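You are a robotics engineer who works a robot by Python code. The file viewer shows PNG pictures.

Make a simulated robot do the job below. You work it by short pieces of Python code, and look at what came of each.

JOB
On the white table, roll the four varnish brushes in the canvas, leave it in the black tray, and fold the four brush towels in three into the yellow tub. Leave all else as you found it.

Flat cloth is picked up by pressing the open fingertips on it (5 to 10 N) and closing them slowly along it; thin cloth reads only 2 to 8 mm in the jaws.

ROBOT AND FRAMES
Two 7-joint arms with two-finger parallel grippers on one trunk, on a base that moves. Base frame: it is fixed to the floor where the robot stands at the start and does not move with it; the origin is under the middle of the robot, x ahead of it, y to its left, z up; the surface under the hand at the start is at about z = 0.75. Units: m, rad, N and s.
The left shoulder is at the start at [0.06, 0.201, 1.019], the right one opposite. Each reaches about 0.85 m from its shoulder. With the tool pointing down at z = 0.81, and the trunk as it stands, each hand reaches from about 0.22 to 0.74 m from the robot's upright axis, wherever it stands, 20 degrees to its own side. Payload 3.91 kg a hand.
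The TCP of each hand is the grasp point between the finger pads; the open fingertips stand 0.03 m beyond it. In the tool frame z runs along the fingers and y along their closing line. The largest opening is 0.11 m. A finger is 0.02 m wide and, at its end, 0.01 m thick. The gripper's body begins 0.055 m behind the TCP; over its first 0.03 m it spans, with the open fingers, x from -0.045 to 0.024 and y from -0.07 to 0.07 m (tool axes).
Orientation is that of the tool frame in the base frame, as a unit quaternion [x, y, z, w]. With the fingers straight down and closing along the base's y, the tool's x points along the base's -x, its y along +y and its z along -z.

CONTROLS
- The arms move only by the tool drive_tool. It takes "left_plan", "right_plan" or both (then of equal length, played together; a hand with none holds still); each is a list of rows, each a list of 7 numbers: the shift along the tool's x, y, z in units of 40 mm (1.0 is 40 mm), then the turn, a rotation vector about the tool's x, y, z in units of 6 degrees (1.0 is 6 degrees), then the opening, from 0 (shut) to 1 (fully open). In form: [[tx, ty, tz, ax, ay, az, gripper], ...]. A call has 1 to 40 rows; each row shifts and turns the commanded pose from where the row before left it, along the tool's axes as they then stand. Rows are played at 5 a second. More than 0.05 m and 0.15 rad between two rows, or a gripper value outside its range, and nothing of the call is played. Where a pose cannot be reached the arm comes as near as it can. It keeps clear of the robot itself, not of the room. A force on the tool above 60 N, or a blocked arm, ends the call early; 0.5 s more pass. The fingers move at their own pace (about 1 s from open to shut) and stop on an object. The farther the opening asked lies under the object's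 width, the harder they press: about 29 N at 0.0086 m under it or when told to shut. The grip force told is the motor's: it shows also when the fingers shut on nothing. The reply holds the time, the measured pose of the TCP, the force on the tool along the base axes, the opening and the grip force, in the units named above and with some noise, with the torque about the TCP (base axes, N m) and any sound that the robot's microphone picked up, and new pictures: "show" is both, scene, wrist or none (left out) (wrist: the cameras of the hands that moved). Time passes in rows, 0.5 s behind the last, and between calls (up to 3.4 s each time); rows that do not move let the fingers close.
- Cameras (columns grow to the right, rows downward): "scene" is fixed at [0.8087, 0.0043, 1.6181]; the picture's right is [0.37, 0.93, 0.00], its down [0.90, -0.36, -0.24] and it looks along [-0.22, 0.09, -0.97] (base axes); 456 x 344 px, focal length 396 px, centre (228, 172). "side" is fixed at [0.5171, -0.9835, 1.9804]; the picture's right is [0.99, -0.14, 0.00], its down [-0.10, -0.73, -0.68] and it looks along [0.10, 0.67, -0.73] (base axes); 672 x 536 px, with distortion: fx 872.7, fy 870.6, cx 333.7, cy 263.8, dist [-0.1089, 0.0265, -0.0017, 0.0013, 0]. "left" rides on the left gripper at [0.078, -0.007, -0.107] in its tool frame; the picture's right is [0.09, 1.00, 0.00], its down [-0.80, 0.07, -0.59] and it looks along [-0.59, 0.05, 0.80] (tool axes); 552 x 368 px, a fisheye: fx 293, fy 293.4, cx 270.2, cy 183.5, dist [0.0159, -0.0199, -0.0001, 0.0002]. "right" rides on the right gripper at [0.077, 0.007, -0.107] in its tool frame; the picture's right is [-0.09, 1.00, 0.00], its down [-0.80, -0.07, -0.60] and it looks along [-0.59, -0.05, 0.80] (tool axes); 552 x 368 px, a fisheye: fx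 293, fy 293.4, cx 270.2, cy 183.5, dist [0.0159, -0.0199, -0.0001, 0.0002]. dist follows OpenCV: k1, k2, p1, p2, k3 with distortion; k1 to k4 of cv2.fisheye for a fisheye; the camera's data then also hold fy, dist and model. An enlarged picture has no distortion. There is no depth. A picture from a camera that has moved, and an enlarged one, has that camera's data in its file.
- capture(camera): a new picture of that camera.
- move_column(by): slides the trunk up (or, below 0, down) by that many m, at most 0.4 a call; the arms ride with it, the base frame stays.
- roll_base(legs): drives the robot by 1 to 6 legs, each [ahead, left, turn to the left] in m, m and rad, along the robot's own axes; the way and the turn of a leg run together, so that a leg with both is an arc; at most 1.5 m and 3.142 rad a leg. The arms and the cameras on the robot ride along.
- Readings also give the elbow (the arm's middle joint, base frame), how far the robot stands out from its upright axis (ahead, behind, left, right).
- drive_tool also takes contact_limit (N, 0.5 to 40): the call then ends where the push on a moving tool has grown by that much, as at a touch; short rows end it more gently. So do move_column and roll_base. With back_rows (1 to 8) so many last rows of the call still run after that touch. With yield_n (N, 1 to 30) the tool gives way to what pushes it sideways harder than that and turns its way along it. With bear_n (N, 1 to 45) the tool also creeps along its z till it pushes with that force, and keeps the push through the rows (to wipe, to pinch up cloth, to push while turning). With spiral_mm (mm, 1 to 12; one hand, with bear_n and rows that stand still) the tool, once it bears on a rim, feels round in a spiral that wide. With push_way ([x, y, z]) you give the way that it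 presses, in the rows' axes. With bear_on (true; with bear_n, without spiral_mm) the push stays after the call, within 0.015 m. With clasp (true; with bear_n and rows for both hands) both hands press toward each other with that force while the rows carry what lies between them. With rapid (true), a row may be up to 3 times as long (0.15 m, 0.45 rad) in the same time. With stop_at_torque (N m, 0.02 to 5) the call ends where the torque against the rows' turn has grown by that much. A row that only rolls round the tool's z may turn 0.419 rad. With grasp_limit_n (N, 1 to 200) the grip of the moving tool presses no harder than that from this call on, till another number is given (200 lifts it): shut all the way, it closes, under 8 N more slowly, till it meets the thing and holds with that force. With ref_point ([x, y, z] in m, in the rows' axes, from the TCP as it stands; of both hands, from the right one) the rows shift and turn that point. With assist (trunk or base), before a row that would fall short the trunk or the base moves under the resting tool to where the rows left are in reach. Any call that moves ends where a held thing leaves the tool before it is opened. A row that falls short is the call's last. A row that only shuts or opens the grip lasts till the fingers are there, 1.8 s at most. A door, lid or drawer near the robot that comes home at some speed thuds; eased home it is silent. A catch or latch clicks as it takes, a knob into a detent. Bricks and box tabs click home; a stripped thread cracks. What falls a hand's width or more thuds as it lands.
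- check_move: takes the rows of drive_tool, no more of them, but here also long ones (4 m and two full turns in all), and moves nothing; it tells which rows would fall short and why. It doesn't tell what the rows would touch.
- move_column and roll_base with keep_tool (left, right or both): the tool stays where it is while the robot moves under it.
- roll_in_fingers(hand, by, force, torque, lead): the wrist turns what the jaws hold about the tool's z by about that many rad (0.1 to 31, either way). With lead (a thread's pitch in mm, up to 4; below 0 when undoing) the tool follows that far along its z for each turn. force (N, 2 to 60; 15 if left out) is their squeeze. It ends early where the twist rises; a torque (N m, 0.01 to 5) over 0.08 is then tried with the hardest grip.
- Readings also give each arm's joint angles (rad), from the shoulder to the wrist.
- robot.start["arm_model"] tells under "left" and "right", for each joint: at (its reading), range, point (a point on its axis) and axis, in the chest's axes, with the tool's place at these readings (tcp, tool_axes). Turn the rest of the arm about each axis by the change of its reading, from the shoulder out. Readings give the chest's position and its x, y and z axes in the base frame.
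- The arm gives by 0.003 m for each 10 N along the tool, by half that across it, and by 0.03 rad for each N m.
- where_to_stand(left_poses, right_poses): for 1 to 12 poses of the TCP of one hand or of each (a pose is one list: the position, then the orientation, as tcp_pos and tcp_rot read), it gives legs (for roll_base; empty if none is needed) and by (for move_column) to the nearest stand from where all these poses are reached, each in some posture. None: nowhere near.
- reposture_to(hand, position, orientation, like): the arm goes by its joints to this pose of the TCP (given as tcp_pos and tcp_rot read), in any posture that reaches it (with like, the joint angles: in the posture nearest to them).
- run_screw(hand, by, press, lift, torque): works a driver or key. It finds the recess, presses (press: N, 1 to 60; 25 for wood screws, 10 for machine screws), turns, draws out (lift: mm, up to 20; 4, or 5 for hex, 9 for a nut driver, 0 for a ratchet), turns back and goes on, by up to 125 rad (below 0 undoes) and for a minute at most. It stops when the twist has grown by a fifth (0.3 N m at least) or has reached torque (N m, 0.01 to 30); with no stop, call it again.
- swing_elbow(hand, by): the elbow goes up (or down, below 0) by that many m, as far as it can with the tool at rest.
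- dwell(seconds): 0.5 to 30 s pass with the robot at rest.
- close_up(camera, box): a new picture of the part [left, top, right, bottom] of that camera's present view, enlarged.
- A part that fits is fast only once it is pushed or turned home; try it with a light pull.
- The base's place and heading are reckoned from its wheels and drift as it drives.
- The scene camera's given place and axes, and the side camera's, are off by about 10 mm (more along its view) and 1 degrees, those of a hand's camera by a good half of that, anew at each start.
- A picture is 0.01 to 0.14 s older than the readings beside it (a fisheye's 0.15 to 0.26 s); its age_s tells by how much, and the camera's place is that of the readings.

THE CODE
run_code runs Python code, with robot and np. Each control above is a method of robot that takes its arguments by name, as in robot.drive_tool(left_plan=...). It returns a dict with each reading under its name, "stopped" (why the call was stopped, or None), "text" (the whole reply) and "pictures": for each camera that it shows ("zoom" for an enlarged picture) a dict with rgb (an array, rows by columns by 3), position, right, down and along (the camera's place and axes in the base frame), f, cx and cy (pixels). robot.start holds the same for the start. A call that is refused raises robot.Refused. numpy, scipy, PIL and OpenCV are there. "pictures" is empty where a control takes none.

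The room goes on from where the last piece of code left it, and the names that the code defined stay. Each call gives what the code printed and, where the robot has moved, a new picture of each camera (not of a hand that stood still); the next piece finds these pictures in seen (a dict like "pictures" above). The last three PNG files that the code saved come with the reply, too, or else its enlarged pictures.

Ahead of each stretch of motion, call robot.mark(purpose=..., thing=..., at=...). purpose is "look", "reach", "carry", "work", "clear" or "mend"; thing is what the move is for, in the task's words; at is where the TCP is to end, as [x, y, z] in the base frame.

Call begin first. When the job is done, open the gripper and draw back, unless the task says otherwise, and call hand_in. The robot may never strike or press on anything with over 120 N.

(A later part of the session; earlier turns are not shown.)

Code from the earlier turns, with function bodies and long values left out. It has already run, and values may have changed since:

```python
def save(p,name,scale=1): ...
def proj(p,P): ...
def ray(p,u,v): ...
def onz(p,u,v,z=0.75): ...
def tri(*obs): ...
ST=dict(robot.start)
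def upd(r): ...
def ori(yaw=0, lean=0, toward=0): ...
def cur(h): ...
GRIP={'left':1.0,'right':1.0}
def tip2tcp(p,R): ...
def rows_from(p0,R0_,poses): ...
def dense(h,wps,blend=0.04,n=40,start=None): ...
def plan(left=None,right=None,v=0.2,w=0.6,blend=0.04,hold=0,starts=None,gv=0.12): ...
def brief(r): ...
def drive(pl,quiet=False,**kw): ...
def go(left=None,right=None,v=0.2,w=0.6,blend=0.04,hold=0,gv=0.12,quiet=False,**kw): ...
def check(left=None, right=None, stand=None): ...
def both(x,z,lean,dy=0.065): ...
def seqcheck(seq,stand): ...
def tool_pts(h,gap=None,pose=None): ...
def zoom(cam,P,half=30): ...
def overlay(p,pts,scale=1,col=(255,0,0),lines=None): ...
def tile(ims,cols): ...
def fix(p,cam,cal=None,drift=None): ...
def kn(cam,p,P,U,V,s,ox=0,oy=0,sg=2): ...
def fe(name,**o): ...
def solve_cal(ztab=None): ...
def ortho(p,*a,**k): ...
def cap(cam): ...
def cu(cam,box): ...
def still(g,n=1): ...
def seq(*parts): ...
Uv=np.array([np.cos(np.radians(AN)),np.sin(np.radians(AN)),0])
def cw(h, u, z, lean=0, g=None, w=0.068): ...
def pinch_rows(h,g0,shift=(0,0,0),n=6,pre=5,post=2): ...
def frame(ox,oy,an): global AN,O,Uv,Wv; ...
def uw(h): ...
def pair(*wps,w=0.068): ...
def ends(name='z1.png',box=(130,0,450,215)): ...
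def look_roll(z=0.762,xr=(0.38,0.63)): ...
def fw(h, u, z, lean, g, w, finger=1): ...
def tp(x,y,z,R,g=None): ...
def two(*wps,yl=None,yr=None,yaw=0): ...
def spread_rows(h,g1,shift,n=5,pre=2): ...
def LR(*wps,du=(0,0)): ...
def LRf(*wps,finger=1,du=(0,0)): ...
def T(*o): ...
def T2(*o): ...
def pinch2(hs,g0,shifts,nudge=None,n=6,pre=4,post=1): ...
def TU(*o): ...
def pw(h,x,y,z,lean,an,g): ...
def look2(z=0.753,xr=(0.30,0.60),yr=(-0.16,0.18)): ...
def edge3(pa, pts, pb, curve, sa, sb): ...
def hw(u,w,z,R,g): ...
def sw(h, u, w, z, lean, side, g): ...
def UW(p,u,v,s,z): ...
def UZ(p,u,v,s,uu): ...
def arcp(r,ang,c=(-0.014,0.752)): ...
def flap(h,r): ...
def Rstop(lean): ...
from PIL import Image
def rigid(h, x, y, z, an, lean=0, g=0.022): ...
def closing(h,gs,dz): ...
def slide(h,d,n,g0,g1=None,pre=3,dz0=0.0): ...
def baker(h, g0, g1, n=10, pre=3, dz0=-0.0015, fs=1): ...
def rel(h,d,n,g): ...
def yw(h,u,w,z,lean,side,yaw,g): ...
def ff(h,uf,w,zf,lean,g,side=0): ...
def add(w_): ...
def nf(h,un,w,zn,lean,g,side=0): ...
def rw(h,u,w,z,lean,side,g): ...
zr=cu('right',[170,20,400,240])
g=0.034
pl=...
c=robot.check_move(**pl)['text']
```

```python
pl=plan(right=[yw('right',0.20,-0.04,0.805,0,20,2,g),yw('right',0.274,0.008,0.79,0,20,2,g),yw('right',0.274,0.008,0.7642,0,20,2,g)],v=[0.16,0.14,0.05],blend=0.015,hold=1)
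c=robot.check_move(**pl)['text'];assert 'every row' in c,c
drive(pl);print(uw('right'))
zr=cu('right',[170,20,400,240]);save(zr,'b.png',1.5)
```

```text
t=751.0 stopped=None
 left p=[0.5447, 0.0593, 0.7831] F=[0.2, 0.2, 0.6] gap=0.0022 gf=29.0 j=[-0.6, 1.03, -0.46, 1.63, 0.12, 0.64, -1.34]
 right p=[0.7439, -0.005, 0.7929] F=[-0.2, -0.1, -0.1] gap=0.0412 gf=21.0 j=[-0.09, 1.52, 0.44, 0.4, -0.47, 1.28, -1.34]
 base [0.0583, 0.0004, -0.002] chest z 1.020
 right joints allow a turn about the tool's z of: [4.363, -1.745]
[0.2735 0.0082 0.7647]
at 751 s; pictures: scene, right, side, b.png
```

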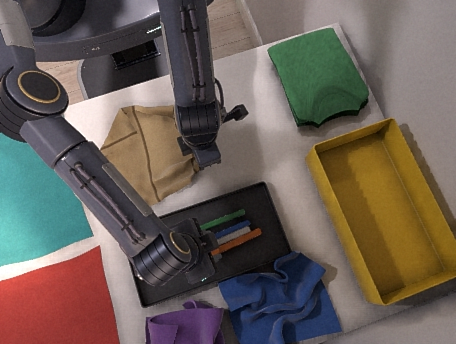

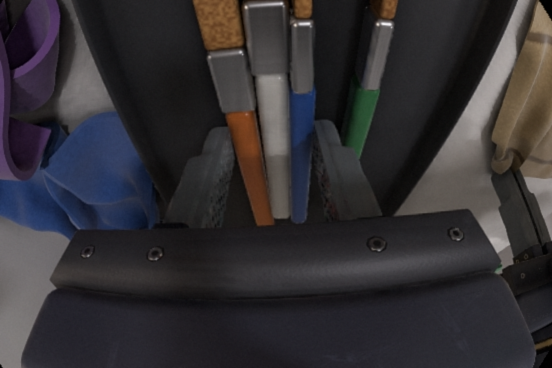

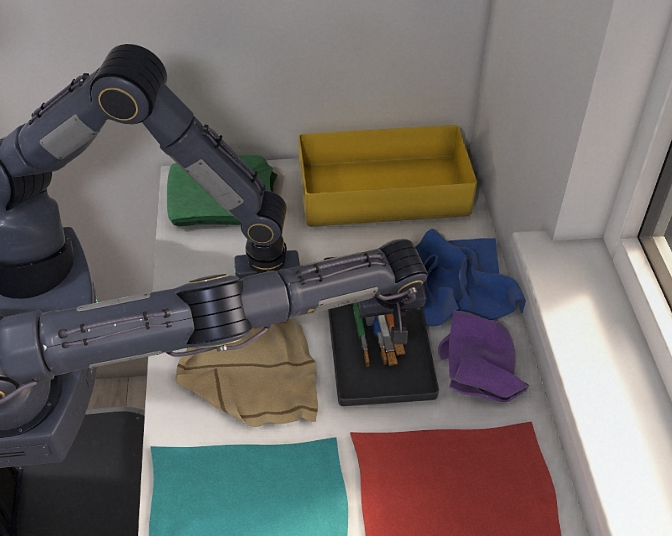

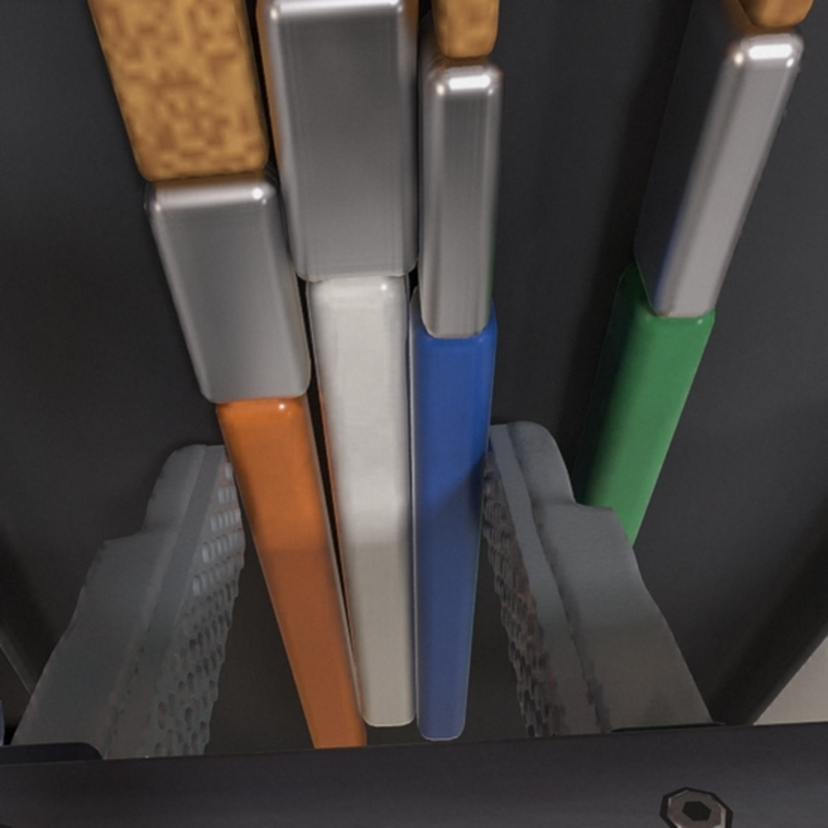

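```python
drive({'right_plan':rel('right',[0,0,-0.0018],1,g)+still(0.050,2)},quiet=True);print(uw('right'),ST['right_contact_force'])
pl=plan(right=[yw('right',0.274,0.002,0.788,0,20,2,0.05),sw('right',0.264,-0.105,0.785,0,12,0.012)],v=0.14,blend=0.012)
c=robot.check_move(**pl)['text'];assert 'every row' in c,c
drive(pl);print(uw('right'))
zr=cu('right',[150,60,400,240]);save(zr,'b.png',2);zc=cu('scene',[150,185,280,270]);save(zc,'a.png',2)
```

```text
[0.2738 0.008  0.7634] [-0.1, -0.1, 0.2]
t=756.5 stopped=None
 left p=[0.5447, 0.0591, 0.7831] F=[0.3, 0.1, 0.7] gap=0.0022 gf=28.8 j=[-0.6, 1.03, -0.46, 1.63, 0.12, 0.64, -1.34]
 right p=[0.7336, -0.1136, 0.8137] F=[-0.2, -0.1, 0.4] gap=0.0124 gf=0.0 j=[0.06, 1.3, 0.39, 0.68, -0.55, 1.24, -1.31]
 base [0.0583, 0.0003, -0.002] chest z 1.019
 right joints allow a turn about the tool's z of: [4.538, -1.745]
[ 0.2636 -0.1044  0.7844]
at 757 s; pictures: scene, right, side, b.png, a.png
```

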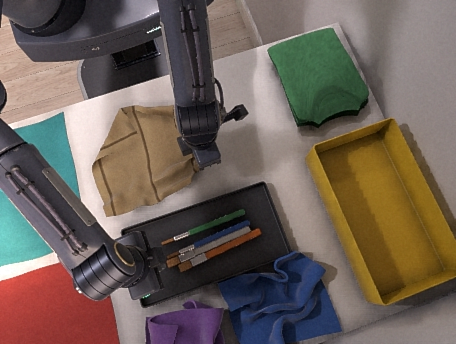

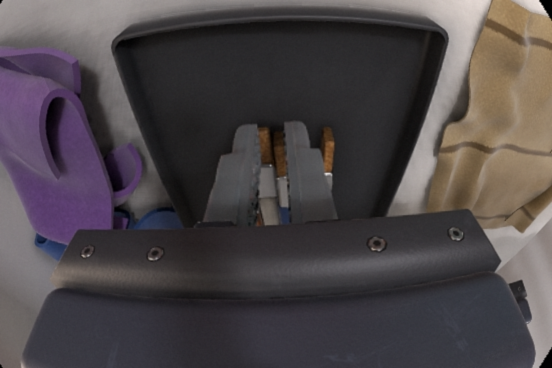

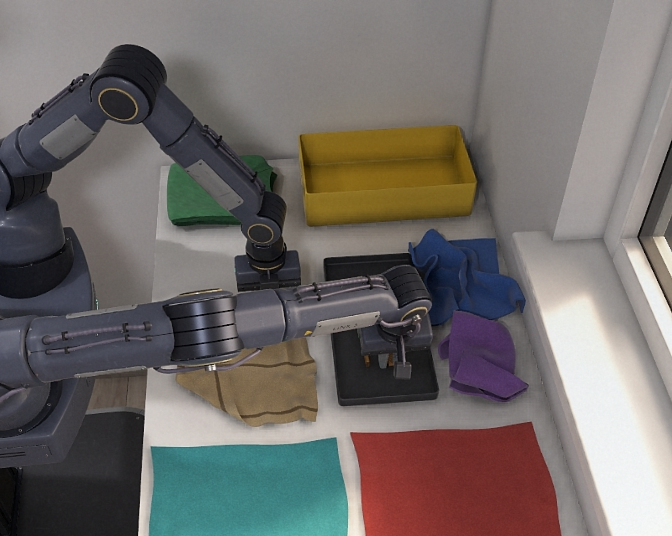

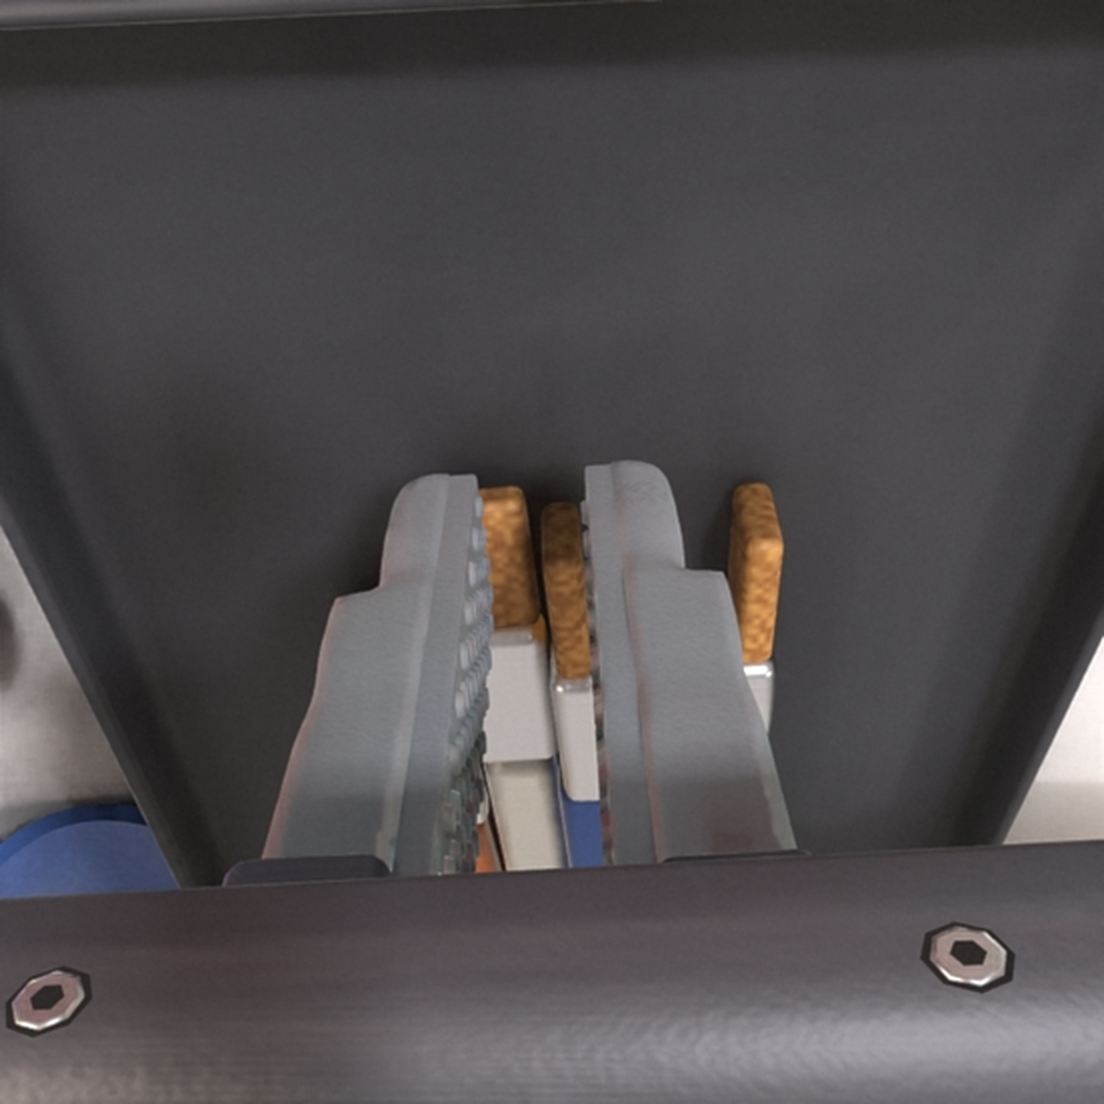

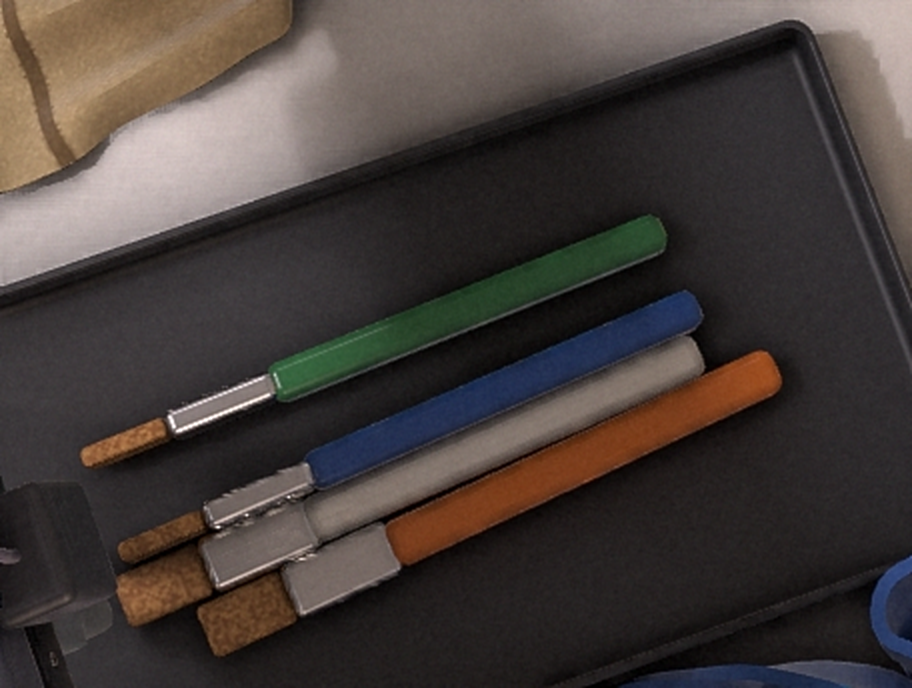

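```python
for nm,px,z in (('blue tip',(563,535),.7715),('blue tuft root',(572,678),.7715),('grey tip near',(526,497),.764),('green tip',(768,540),.7715),('green tuft root',(760,662),.7715),('blue root',(582,800),.7715)):
    print(nm,UW(zr,*px,2,z))
for nm,px,z in (('blue tip',(122,546),.7715),('grey tip',(122,600),.764),('or tip',(208,632),.764),('green tip',(84,452),.7715),('blue end',(695,306),.768),('grey end',(698,352),.768),('or end',(775,368),.768),('green end',(660,230),.768)):
    print('sc',nm,UW(zc,*px,2,z))
```

```text
blue tip [ 0.262  -0.0942  0.7715]
blue tuft root [ 0.2625 -0.0635  0.7715]
grey tip near [ 0.2672 -0.0958  0.764 ]
green tip [ 0.232  -0.0903  0.7715]
green tuft root [ 0.2315 -0.0642  0.7715]
blue root [ 0.2626 -0.0296  0.7715]
sc blue tip [ 0.2588 -0.0851  0.7715]
sc grey tip [ 0.273  -0.0913  0.764 ]
sc or tip [ 0.2912 -0.0707  0.764 ]
sc green tip [ 0.2286 -0.0864  0.7715]
sc blue end [0.2556 0.1008 0.768 ]
sc grey end [0.2688 0.0963 0.768 ]
sc or end [0.282  0.1162 0.768 ]
sc green end [0.23   0.0998 0.768 ]
at 757 s; pictures: none, as the robot has not moved
```

```python
pl=plan(right=[sw('right',0.2618,-0.112,0.765,0,8,0.012),sw('right',0.2618,-0.11,0.7588,0,7,0.012),sw('right',0.2618,-0.0855,0.7588,0,7,0.012)],v=[0.08,0.05,0.03],blend=0.003)
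pl['right_plan']+=still(0,2)
c=robot.check_move(**pl)['text'];assert 'every row' in c,c
drive(pl);print(uw('right'))
zr=cu('right',[190,70,360,240]);save(zr,'b.png',1.5);zc=cu('scene',[150,185,280,270]);save(zc,'a.png',2)
```

```text
t=759.1 stopped=None
 left p=[0.5447, 0.0592, 0.7831] F=[0.1, 0.1, 0.5] gap=0.0022 gf=29.4 j=[-0.6, 1.03, -0.46, 1.63, 0.12, 0.64, -1.34]
 right p=[0.7321, -0.0924, 0.7888] F=[0.1, -0.2, 0.4] gap=0.0000 gf=20.2 j=[-0.01, 1.36, 0.34, 0.66, -0.59, 1.22, -1.25]
 base [0.0583, 0.0003, -0.002] chest z 1.019
 right joints allow a turn about the tool's z of: [4.538, -1.745]
[ 0.2621 -0.0856  0.759 ]
at 759 s; pictures: scene, right, side, b.png, a.png
```

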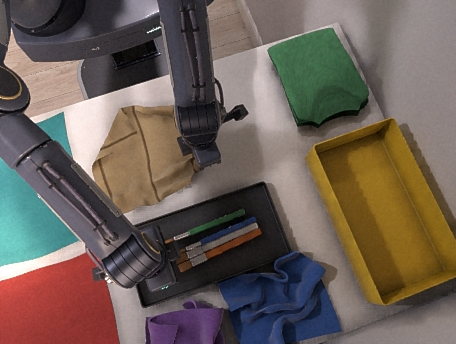

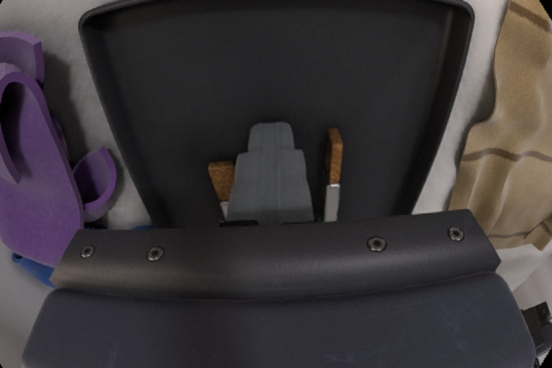

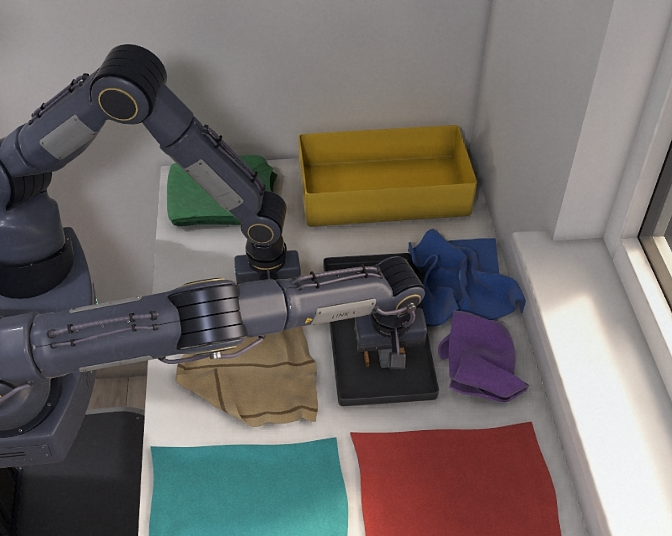

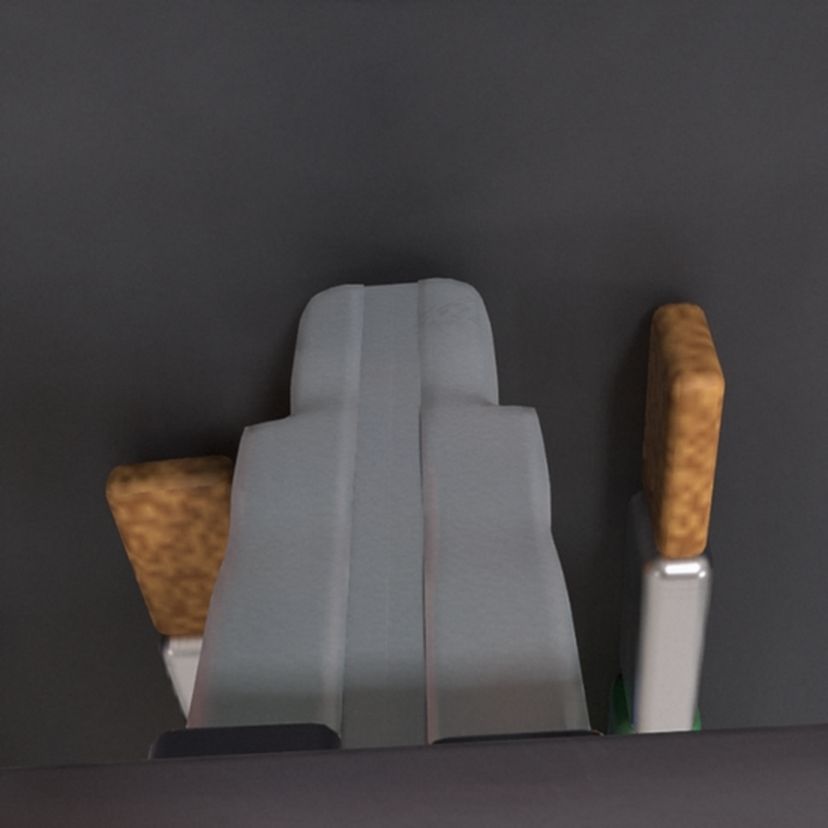

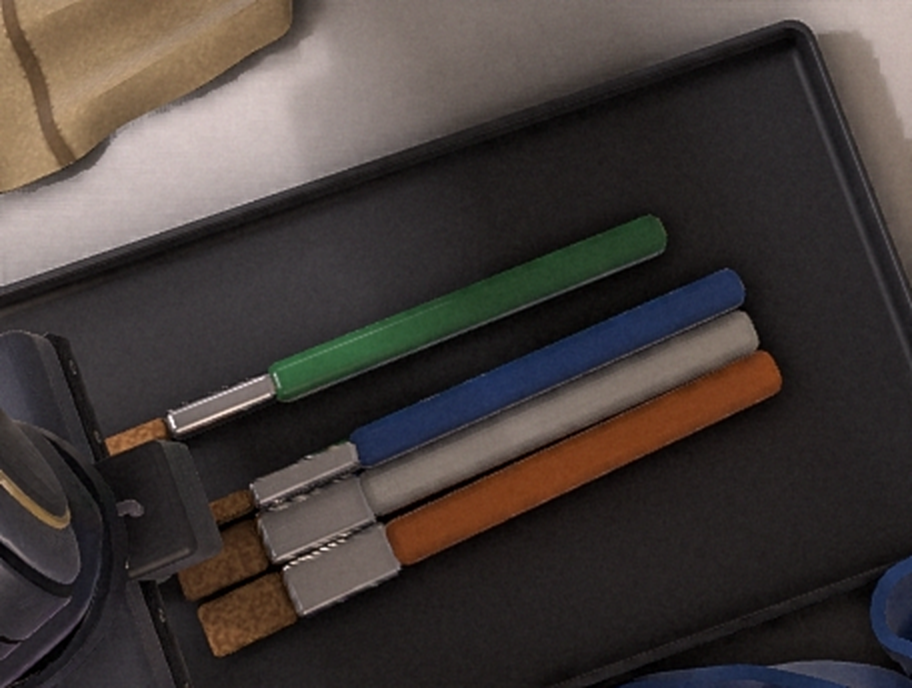

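```python
GRIP['right']=0
pl=plan(right=[sw('right',0.2615,-0.089,0.779,0,7,0.008),sw('right',0.2602,-0.061,0.779,0,7,0.015),sw('right',0.2602,-0.060,0.7665,0,7,0.015)],v=[0.07,0.07,0.04],blend=0.005,hold=1)
c=robot.check_move(**pl)['text'];assert 'every row' in c,c
drive(pl);print(uw('right'))
zr=cu('right',[190,70,360,240]);save(zr,'b.png',1.5)
```

```text
t=760.6 stopped=None
 left p=[0.5447, 0.0592, 0.7831] F=[0.1, -0.2, 1.0] gap=0.0022 gf=28.8 j=[-0.6, 1.03, -0.46, 1.63, 0.12, 0.64, -1.34]
 right p=[0.7303, -0.0668, 0.796] F=[0.2, -0.3, 0.4] gap=0.0150 gf=0.1 j=[-0.06, 1.38, 0.33, 0.62, -0.59, 1.25, -1.22]
 base [0.0583, 0.0003, -0.002] chest z 1.019
 right joints allow a turn about the tool's z of: [4.363, -1.745]
[ 0.2602 -0.0602  0.7662]
at 761 s; pictures: scene, right, side, b.png
```

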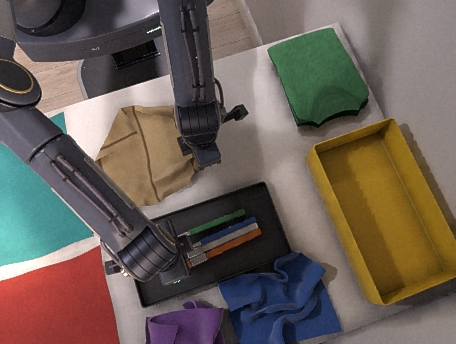

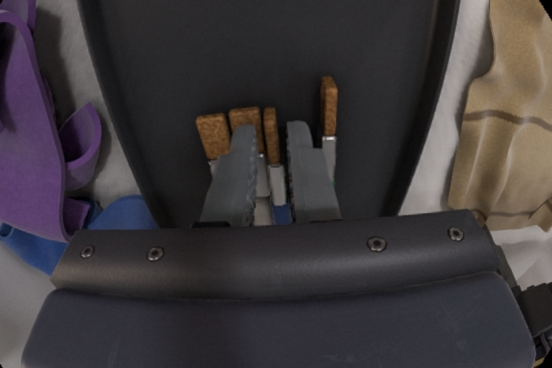

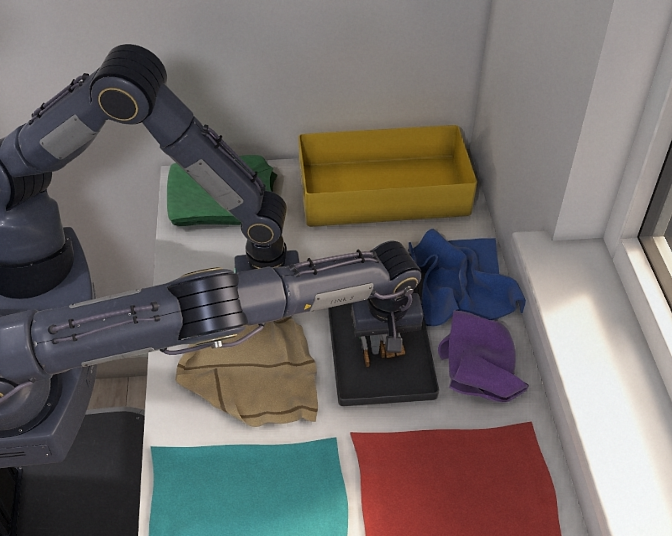

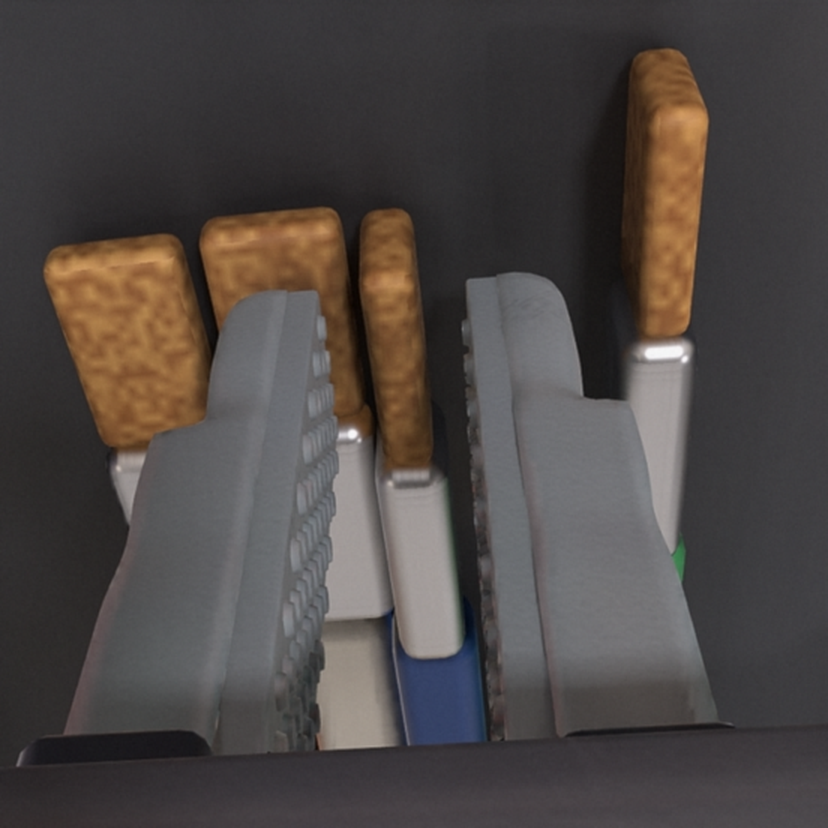

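```python
drive({'right_plan':still(0,2)},quiet=True);GRIP['right']=0;print(ST['right_finger_gap'])
pl=plan(right=[sw('right',0.2485,-0.0755,0.7668,0,7,0)],v=0.04)
pl['right_plan']+=still(0.0105,2)
drive(pl,quiet=True);print(uw('right'),ST['right_contact_force'])
robot.mark(purpose='mend',thing='canvas, far right corner',at=[0.56,-0.15,0.83])
pl=plan(right=[sw('right',0.248,-0.078,0.795,0,7,0.0105),sw('right',0.10,-0.14,0.81,0,0,0.036)],v=0.18,blend=0.015)
c=robot.check_move(**pl)['text'];assert 'every row' in c,c
drive(pl);print(uw('right'))
zc=cu('scene',[80,90,280,270]);save(zc,'a.png',2)
tile([ortho(q,(0.32,0.66),(-0.22,0.14),z=0.753,res=0.0005,grid=0.02) for q in(cu('scene',[80,90,230,230]),cap('right'))],2).save('o1.png')
```

```text
0.0048
[ 0.248  -0.0752  0.7669] [0.0, -0.2, 0.3]
t=765.0 stopped=None
 left p=[0.5447, 0.0591, 0.7831] F=[-0.2, -0.1, 1.1] gap=0.0022 gf=28.4 j=[-0.6, 1.03, -0.46, 1.63, 0.12, 0.64, -1.34]
 right p=[0.5697, -0.1441, 0.8399] F=[0.3, -0.3, 0.2] gap=0.0360 gf=0.0 j=[0.04, 0.81, 0.26, 1.61, -0.7, 0.91, -0.94]
 base [0.0583, 0.0004, -0.002] chest z 1.019
 right joints allow a turn about the tool's z of: [5.061, -2.269]
[ 0.0999 -0.141   0.8099]
at 765 s; pictures: scene, right, side, a.png, o1.png
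```

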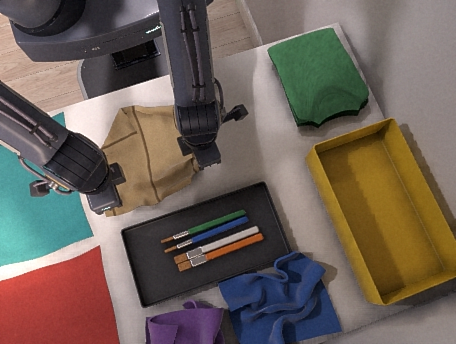

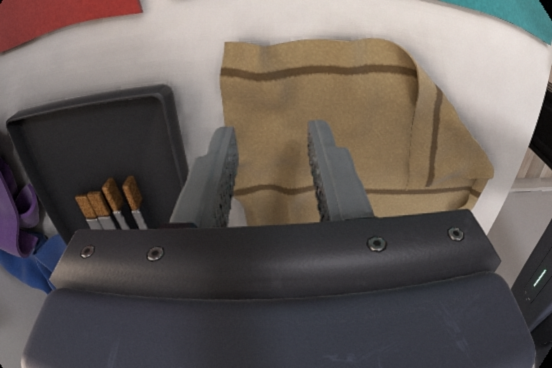

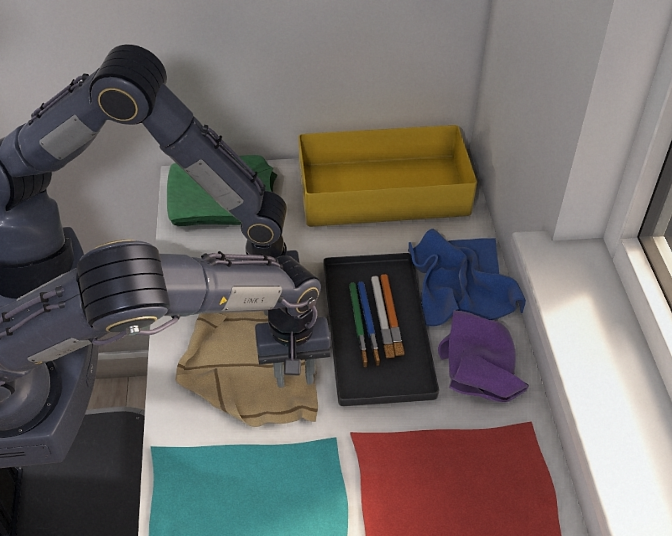

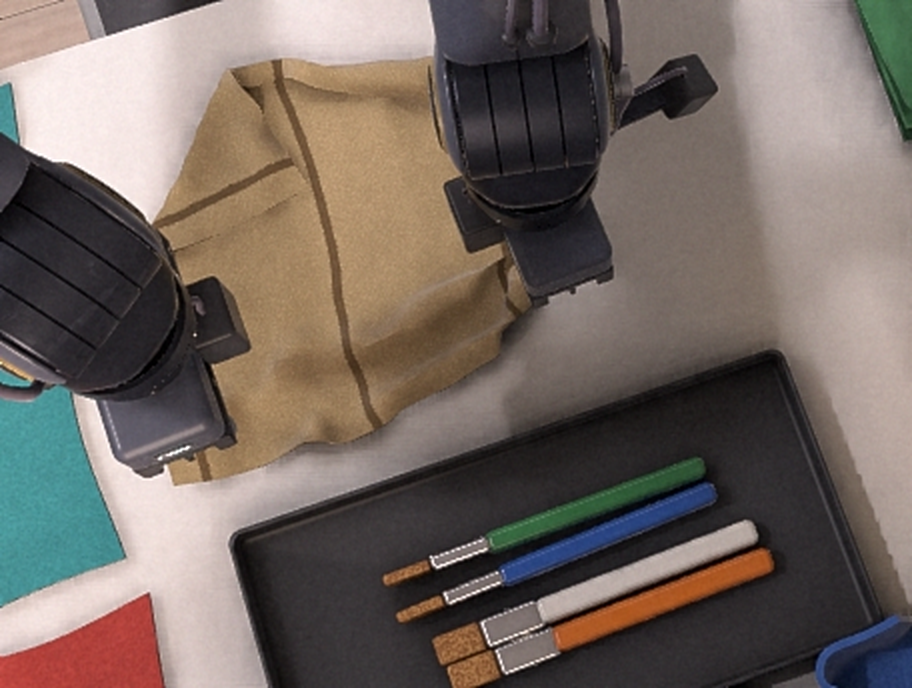

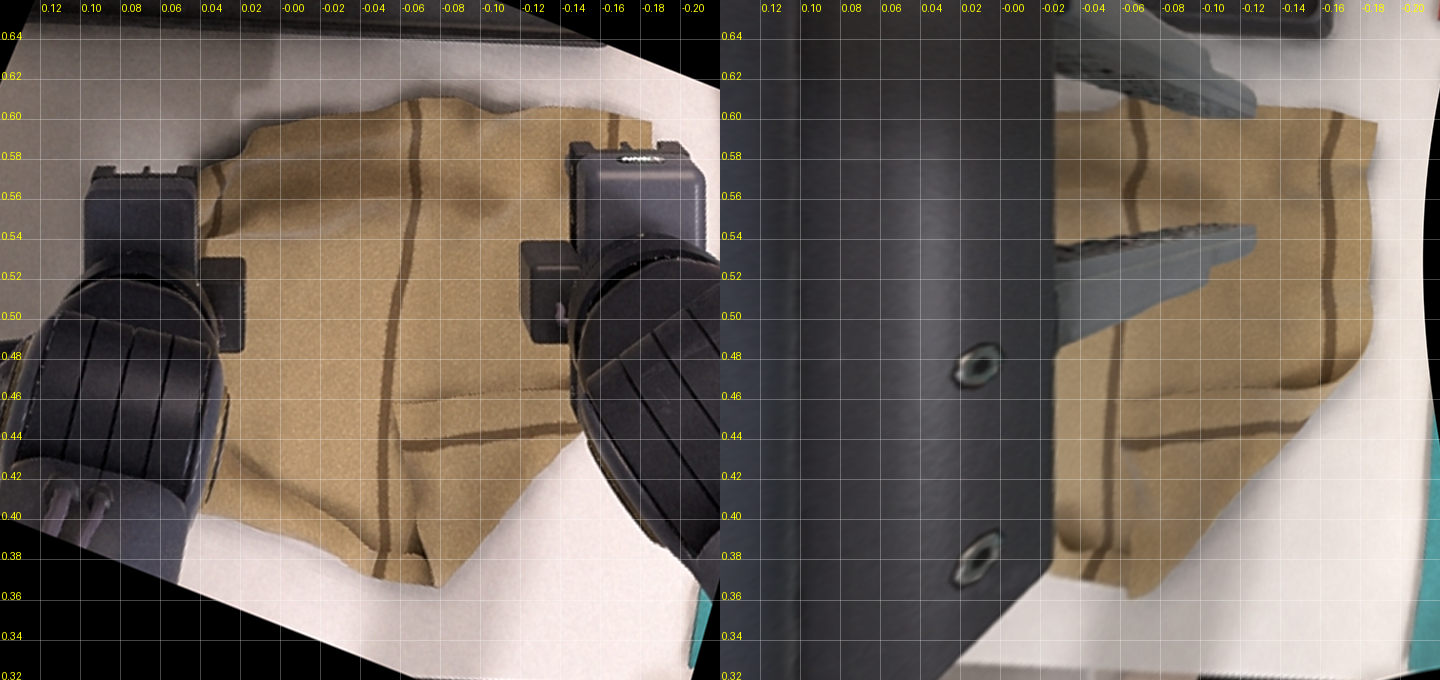

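```python
pl=plan(right=[sw('right',0.0955,-0.168,0.775,0,0,0.04),sw('right',0.0955,-0.168,0.755,0,0,0.04)],v=0.1,blend=0.01)
drive(pl,quiet=True);print(uw('right'),ST['right_contact_force'])
drive(pinch2(('right',),0.04,{'right':-0.019*Uv},pre=3,post=2),bear_n=7.5);GRIP['right']=0;print(uw('right'))
zr=cu('right',[190,70,360,240]);save(zr,'b.png')
```

```text
[ 0.0953 -0.1674  0.755 ] [0.2, -0.3, 0.3]
t=768.9 stopped=None
 left p=[0.5445, 0.0592, 0.7831] F=[0.0, -0.2, 0.6] gap=0.0022 gf=29.0 j=[-0.6, 1.03, -0.46, 1.63, 0.12, 0.64, -1.34]
 right p=[0.5466, -0.1692, 0.7817] F=[0.1, -0.5, 9.2] gap=0.0028 gf=10.7 j=[0.08, 0.87, 0.18, 1.71, -0.77, 0.74, -0.91]
 base [0.0583, 0.0003, -0.002] chest z 1.020
 right joints allow a turn about the tool's z of: [5.236, -2.269]
[ 0.0766 -0.1663  0.7517]
at 769 s; pictures: scene, right, side, b.png
```

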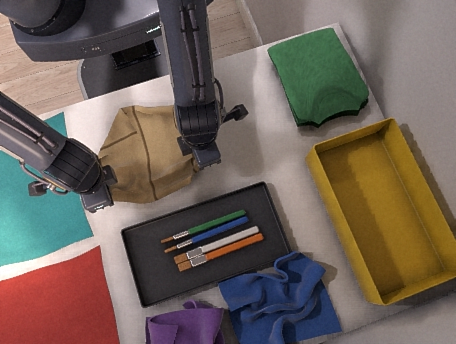

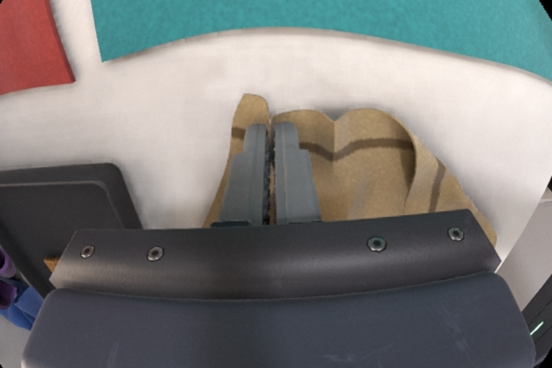

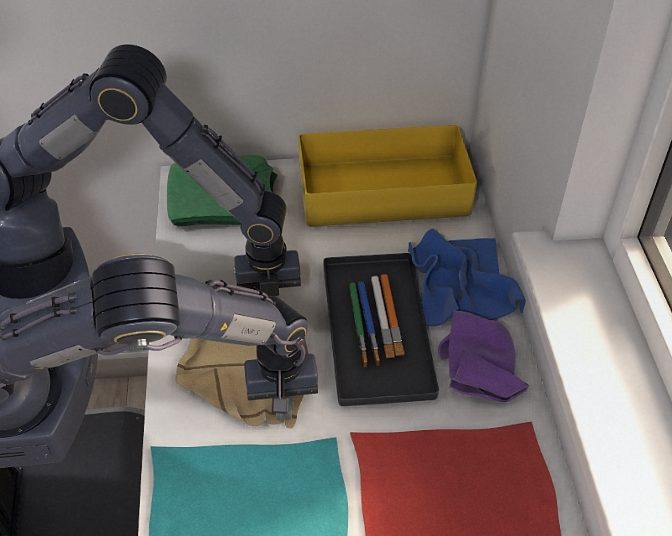

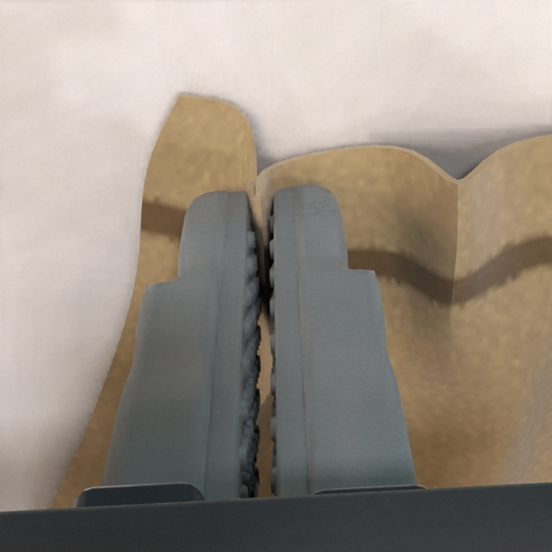

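```python
robot.mark(purpose='mend',thing='canvas, lifted to drop its folds and laid flat',at=[0.40,0.115,1.02])
L=[sw('left',0.07,0.066,0.80,0,0,0),sw('left',0.02,0.10,0.92,0,0,0),sw('left',-0.07,0.119,0.99,0,0,0)]
Rr=[sw('right',0.07,-0.166,0.80,0,0,0),sw('right',0.02,-0.135,0.92,0,0,0),sw('right',-0.07,-0.119,0.99,0,0,0)]
pl=plan(left=L,right=Rr,v=0.16,hold=2)
c=robot.check_move(**pl)['text'];assert 'every row' in c,c
drive(pl);print(uw('left'),uw('right'))
save(cu('scene',[50,40,260,230]),'a.png',2);save(cu('side',[130,170,340,420]),'b.png')
```

```text
t=771.6 stopped=None
 left p=[0.4003, 0.1167, 1.0195] F=[0.3, -0.1, 0.1] gap=0.0022 gf=28.7 j=[-1.08, 0.2, -0.66, 1.98, -0.22, 1.15, -1.05]
 right p=[0.4001, -0.1233, 1.0177] F=[0.2, -0.4, -0.1] gap=0.0028 gf=10.5 j=[-0.08, 0.17, 0.44, 1.99, -0.4, 1.21, -0.87]
 base [0.0583, 0.0003, -0.002] chest z 1.020
 left joints allow a turn about the tool's z of: [1.92, -5.411] | right joints allow a turn about the tool's z of: [3.84, -2.793]
[-0.0697  0.1197  0.9895] [-0.07   -0.1201  0.9877]
at 772 s; pictures: scene, right, left, side, a.png, b.png
```

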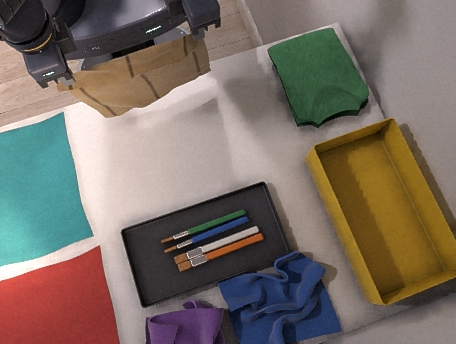

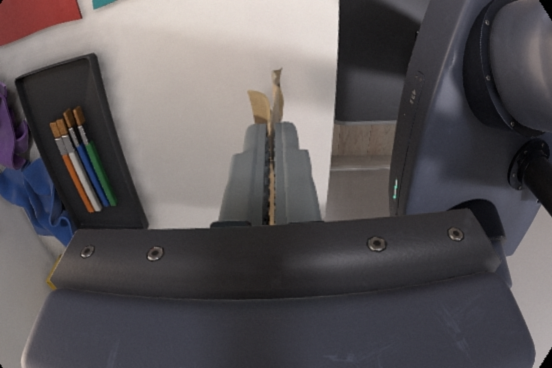

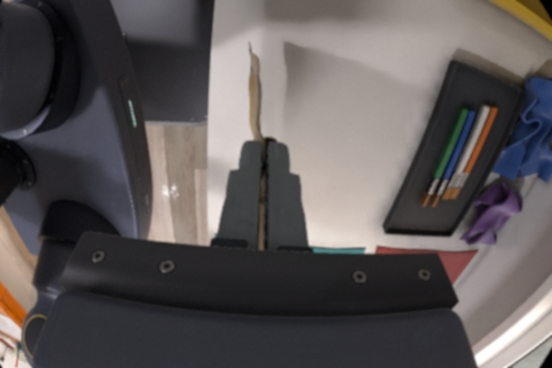

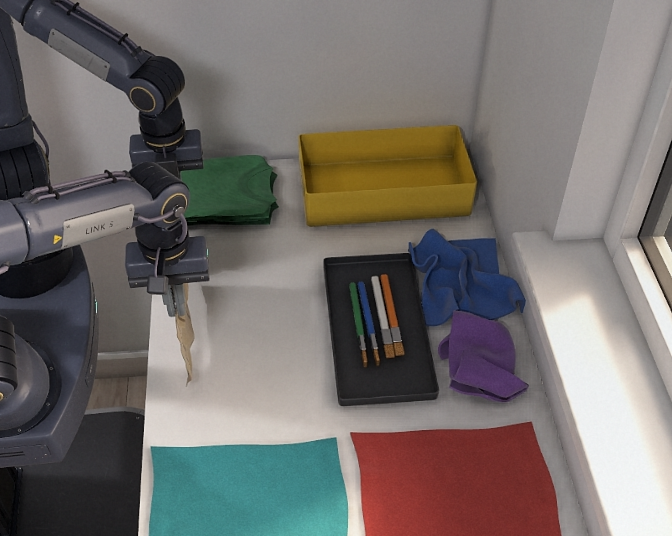

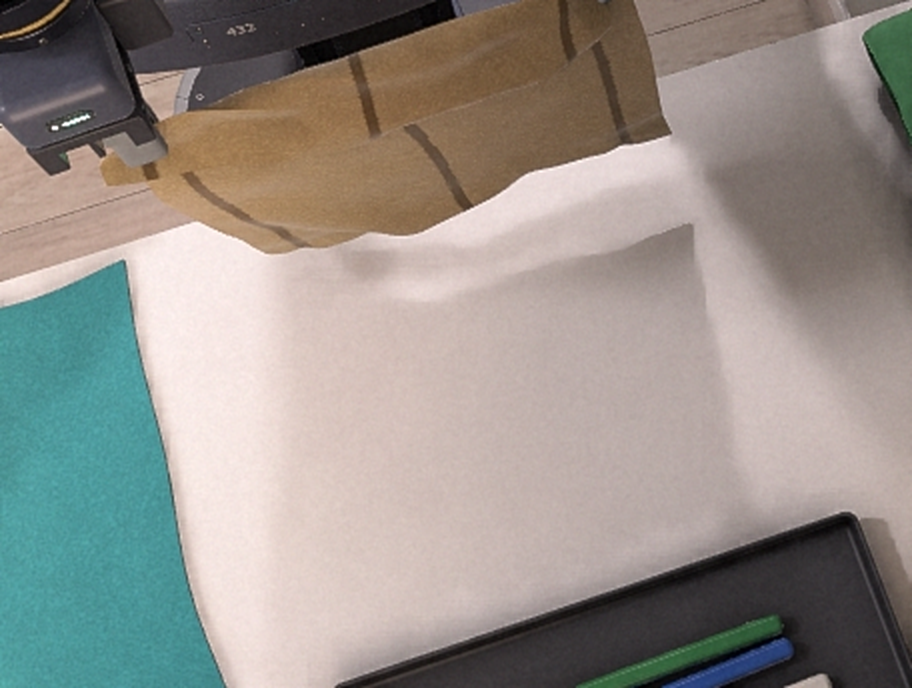

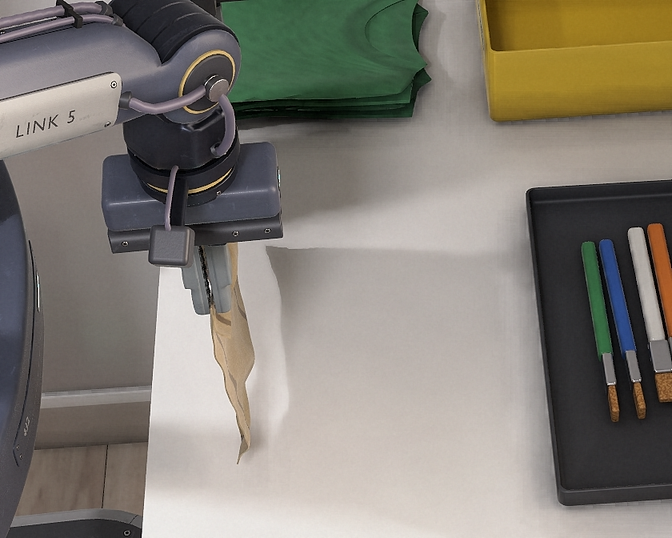

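```python
def two(pts,g=0,side=0):
    return dict(left=[sw('left',u,w,z,l,side,g) for u,w,z,l in pts],right=[sw('right',u,-w,z,l,side,g) for u,w,z,l in pts])
pl=plan(**two([(-0.122,0.119,0.985,0),(-0.10,0.119,0.945,3),(0.07,0.119,0.78,6),(0.09,0.119,0.759,0),(0.09,0.119,0.7555,0)]),v=[0.12,0.1,0.15,0.08,0.04],blend=0.015)
c=robot.check_move(**pl)['text'];assert 'every row' in c,c
drive(pl);print(uw('left'),uw('right'))
save(cu('scene',[70,70,260,230]),'a.png',2)
```

```text
t=778.4 stopped=None
 left p=[0.5605, 0.1158, 0.7855] F=[0.3, -0.3, 0.4] gap=0.0022 gf=28.9 j=[-0.49, 0.99, -0.49, 1.62, 0.1, 0.66, -1.46]
 right p=[0.5602, -0.1223, 0.7851] F=[-0.2, 0.0, 0.8] gap=0.0028 gf=10.0 j=[-0.01, 0.93, 0.19, 1.63, -0.74, 0.79, -0.86]
 base [0.0583, 0.0003, -0.002] chest z 1.019
 left joints allow a turn about the tool's z of: [2.269, -5.236] | right joints allow a turn about the tool's z of: [5.061, -2.443]
[0.0904 0.1188 0.7555] [ 0.0901 -0.1193  0.7551]
at 778 s; pictures: scene, right, left, side, a.png
```

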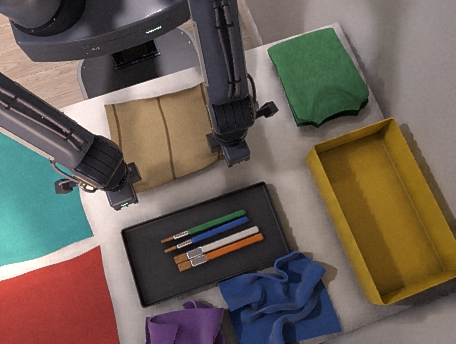

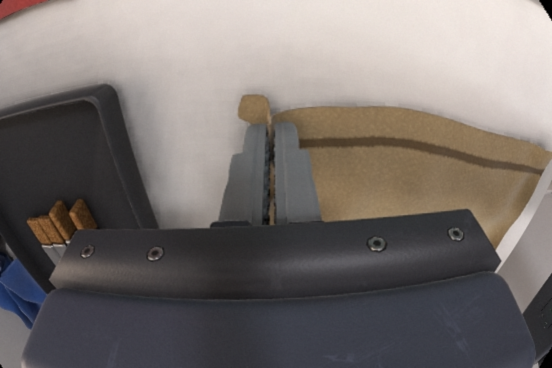

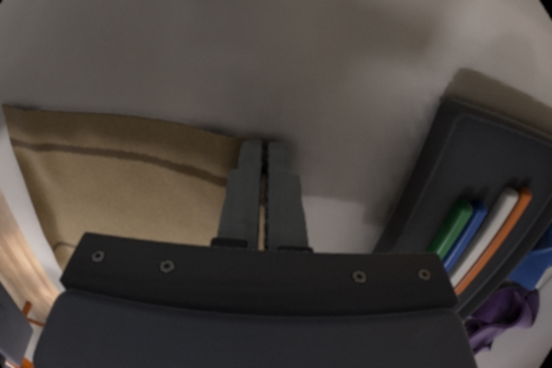

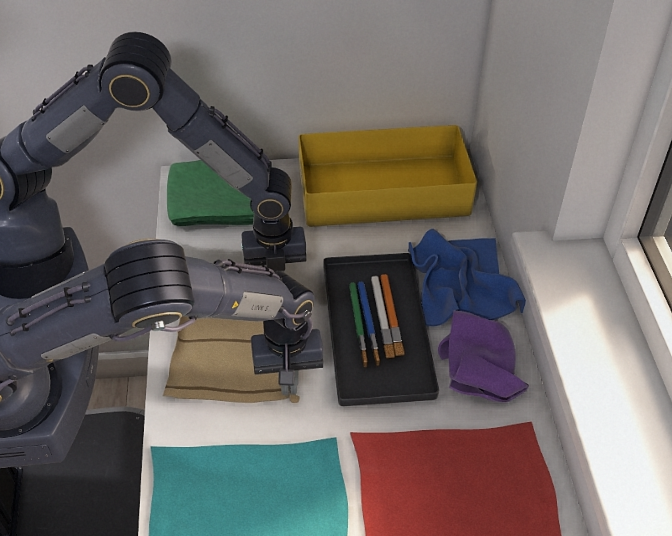

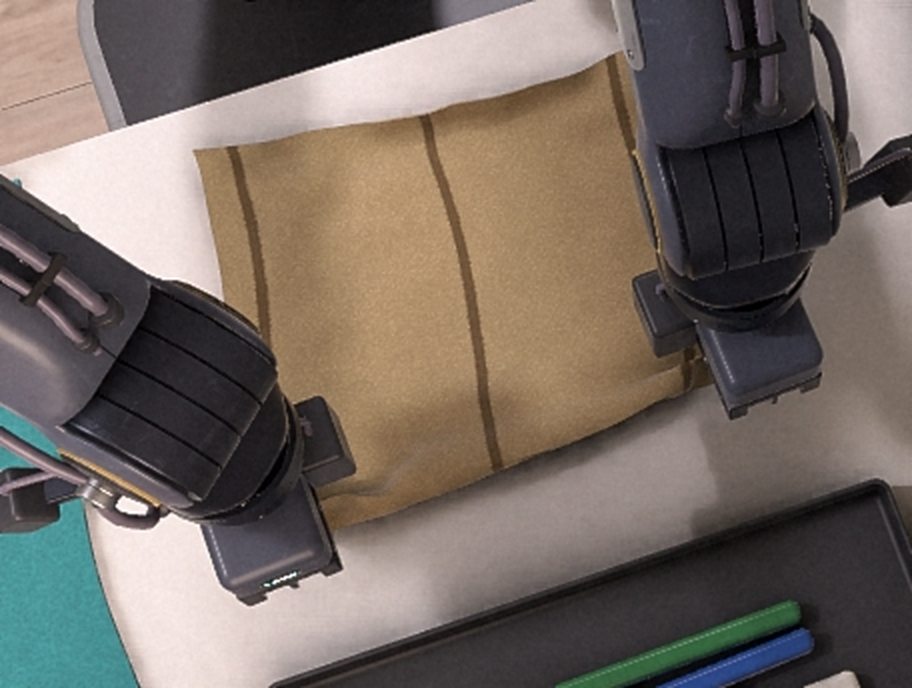

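```python
drive({h+'_plan':spread_rows(h,0.04,0.02*Uv,n=5,pre=2) for h in('left','right')},bear_n=4,quiet=True);print(uw('left'),uw('right'))
robot.mark(purpose='reach',thing='grey and orange varnish brushes',at=[0.755,0.0,0.83])
pl=plan(left=[sw('left',0.11,0.121,0.785,0,0,0.04),sw('left',0.11,0.15,0.83,0,0,0.04)],right=[sw('right',0.11,-0.121,0.785,0,0,0.04),sw('right',0.12,-0.14,0.83,0,8,0.04)],v=0.14,blend=0.015)
drive(pl,quiet=True)
save(cu('scene',[70,70,260,230]),'a.png',2)
tile([Image.fromarray(cu(h,(110,0,450,240))['rgb']) for h in('right','left')],2).save('z1.png')
```

```text
[0.1093 0.1184 0.7526] [ 0.1096 -0.1194  0.7524]
at 782 s; pictures: scene, right, left, side, a.png, z1.png
```

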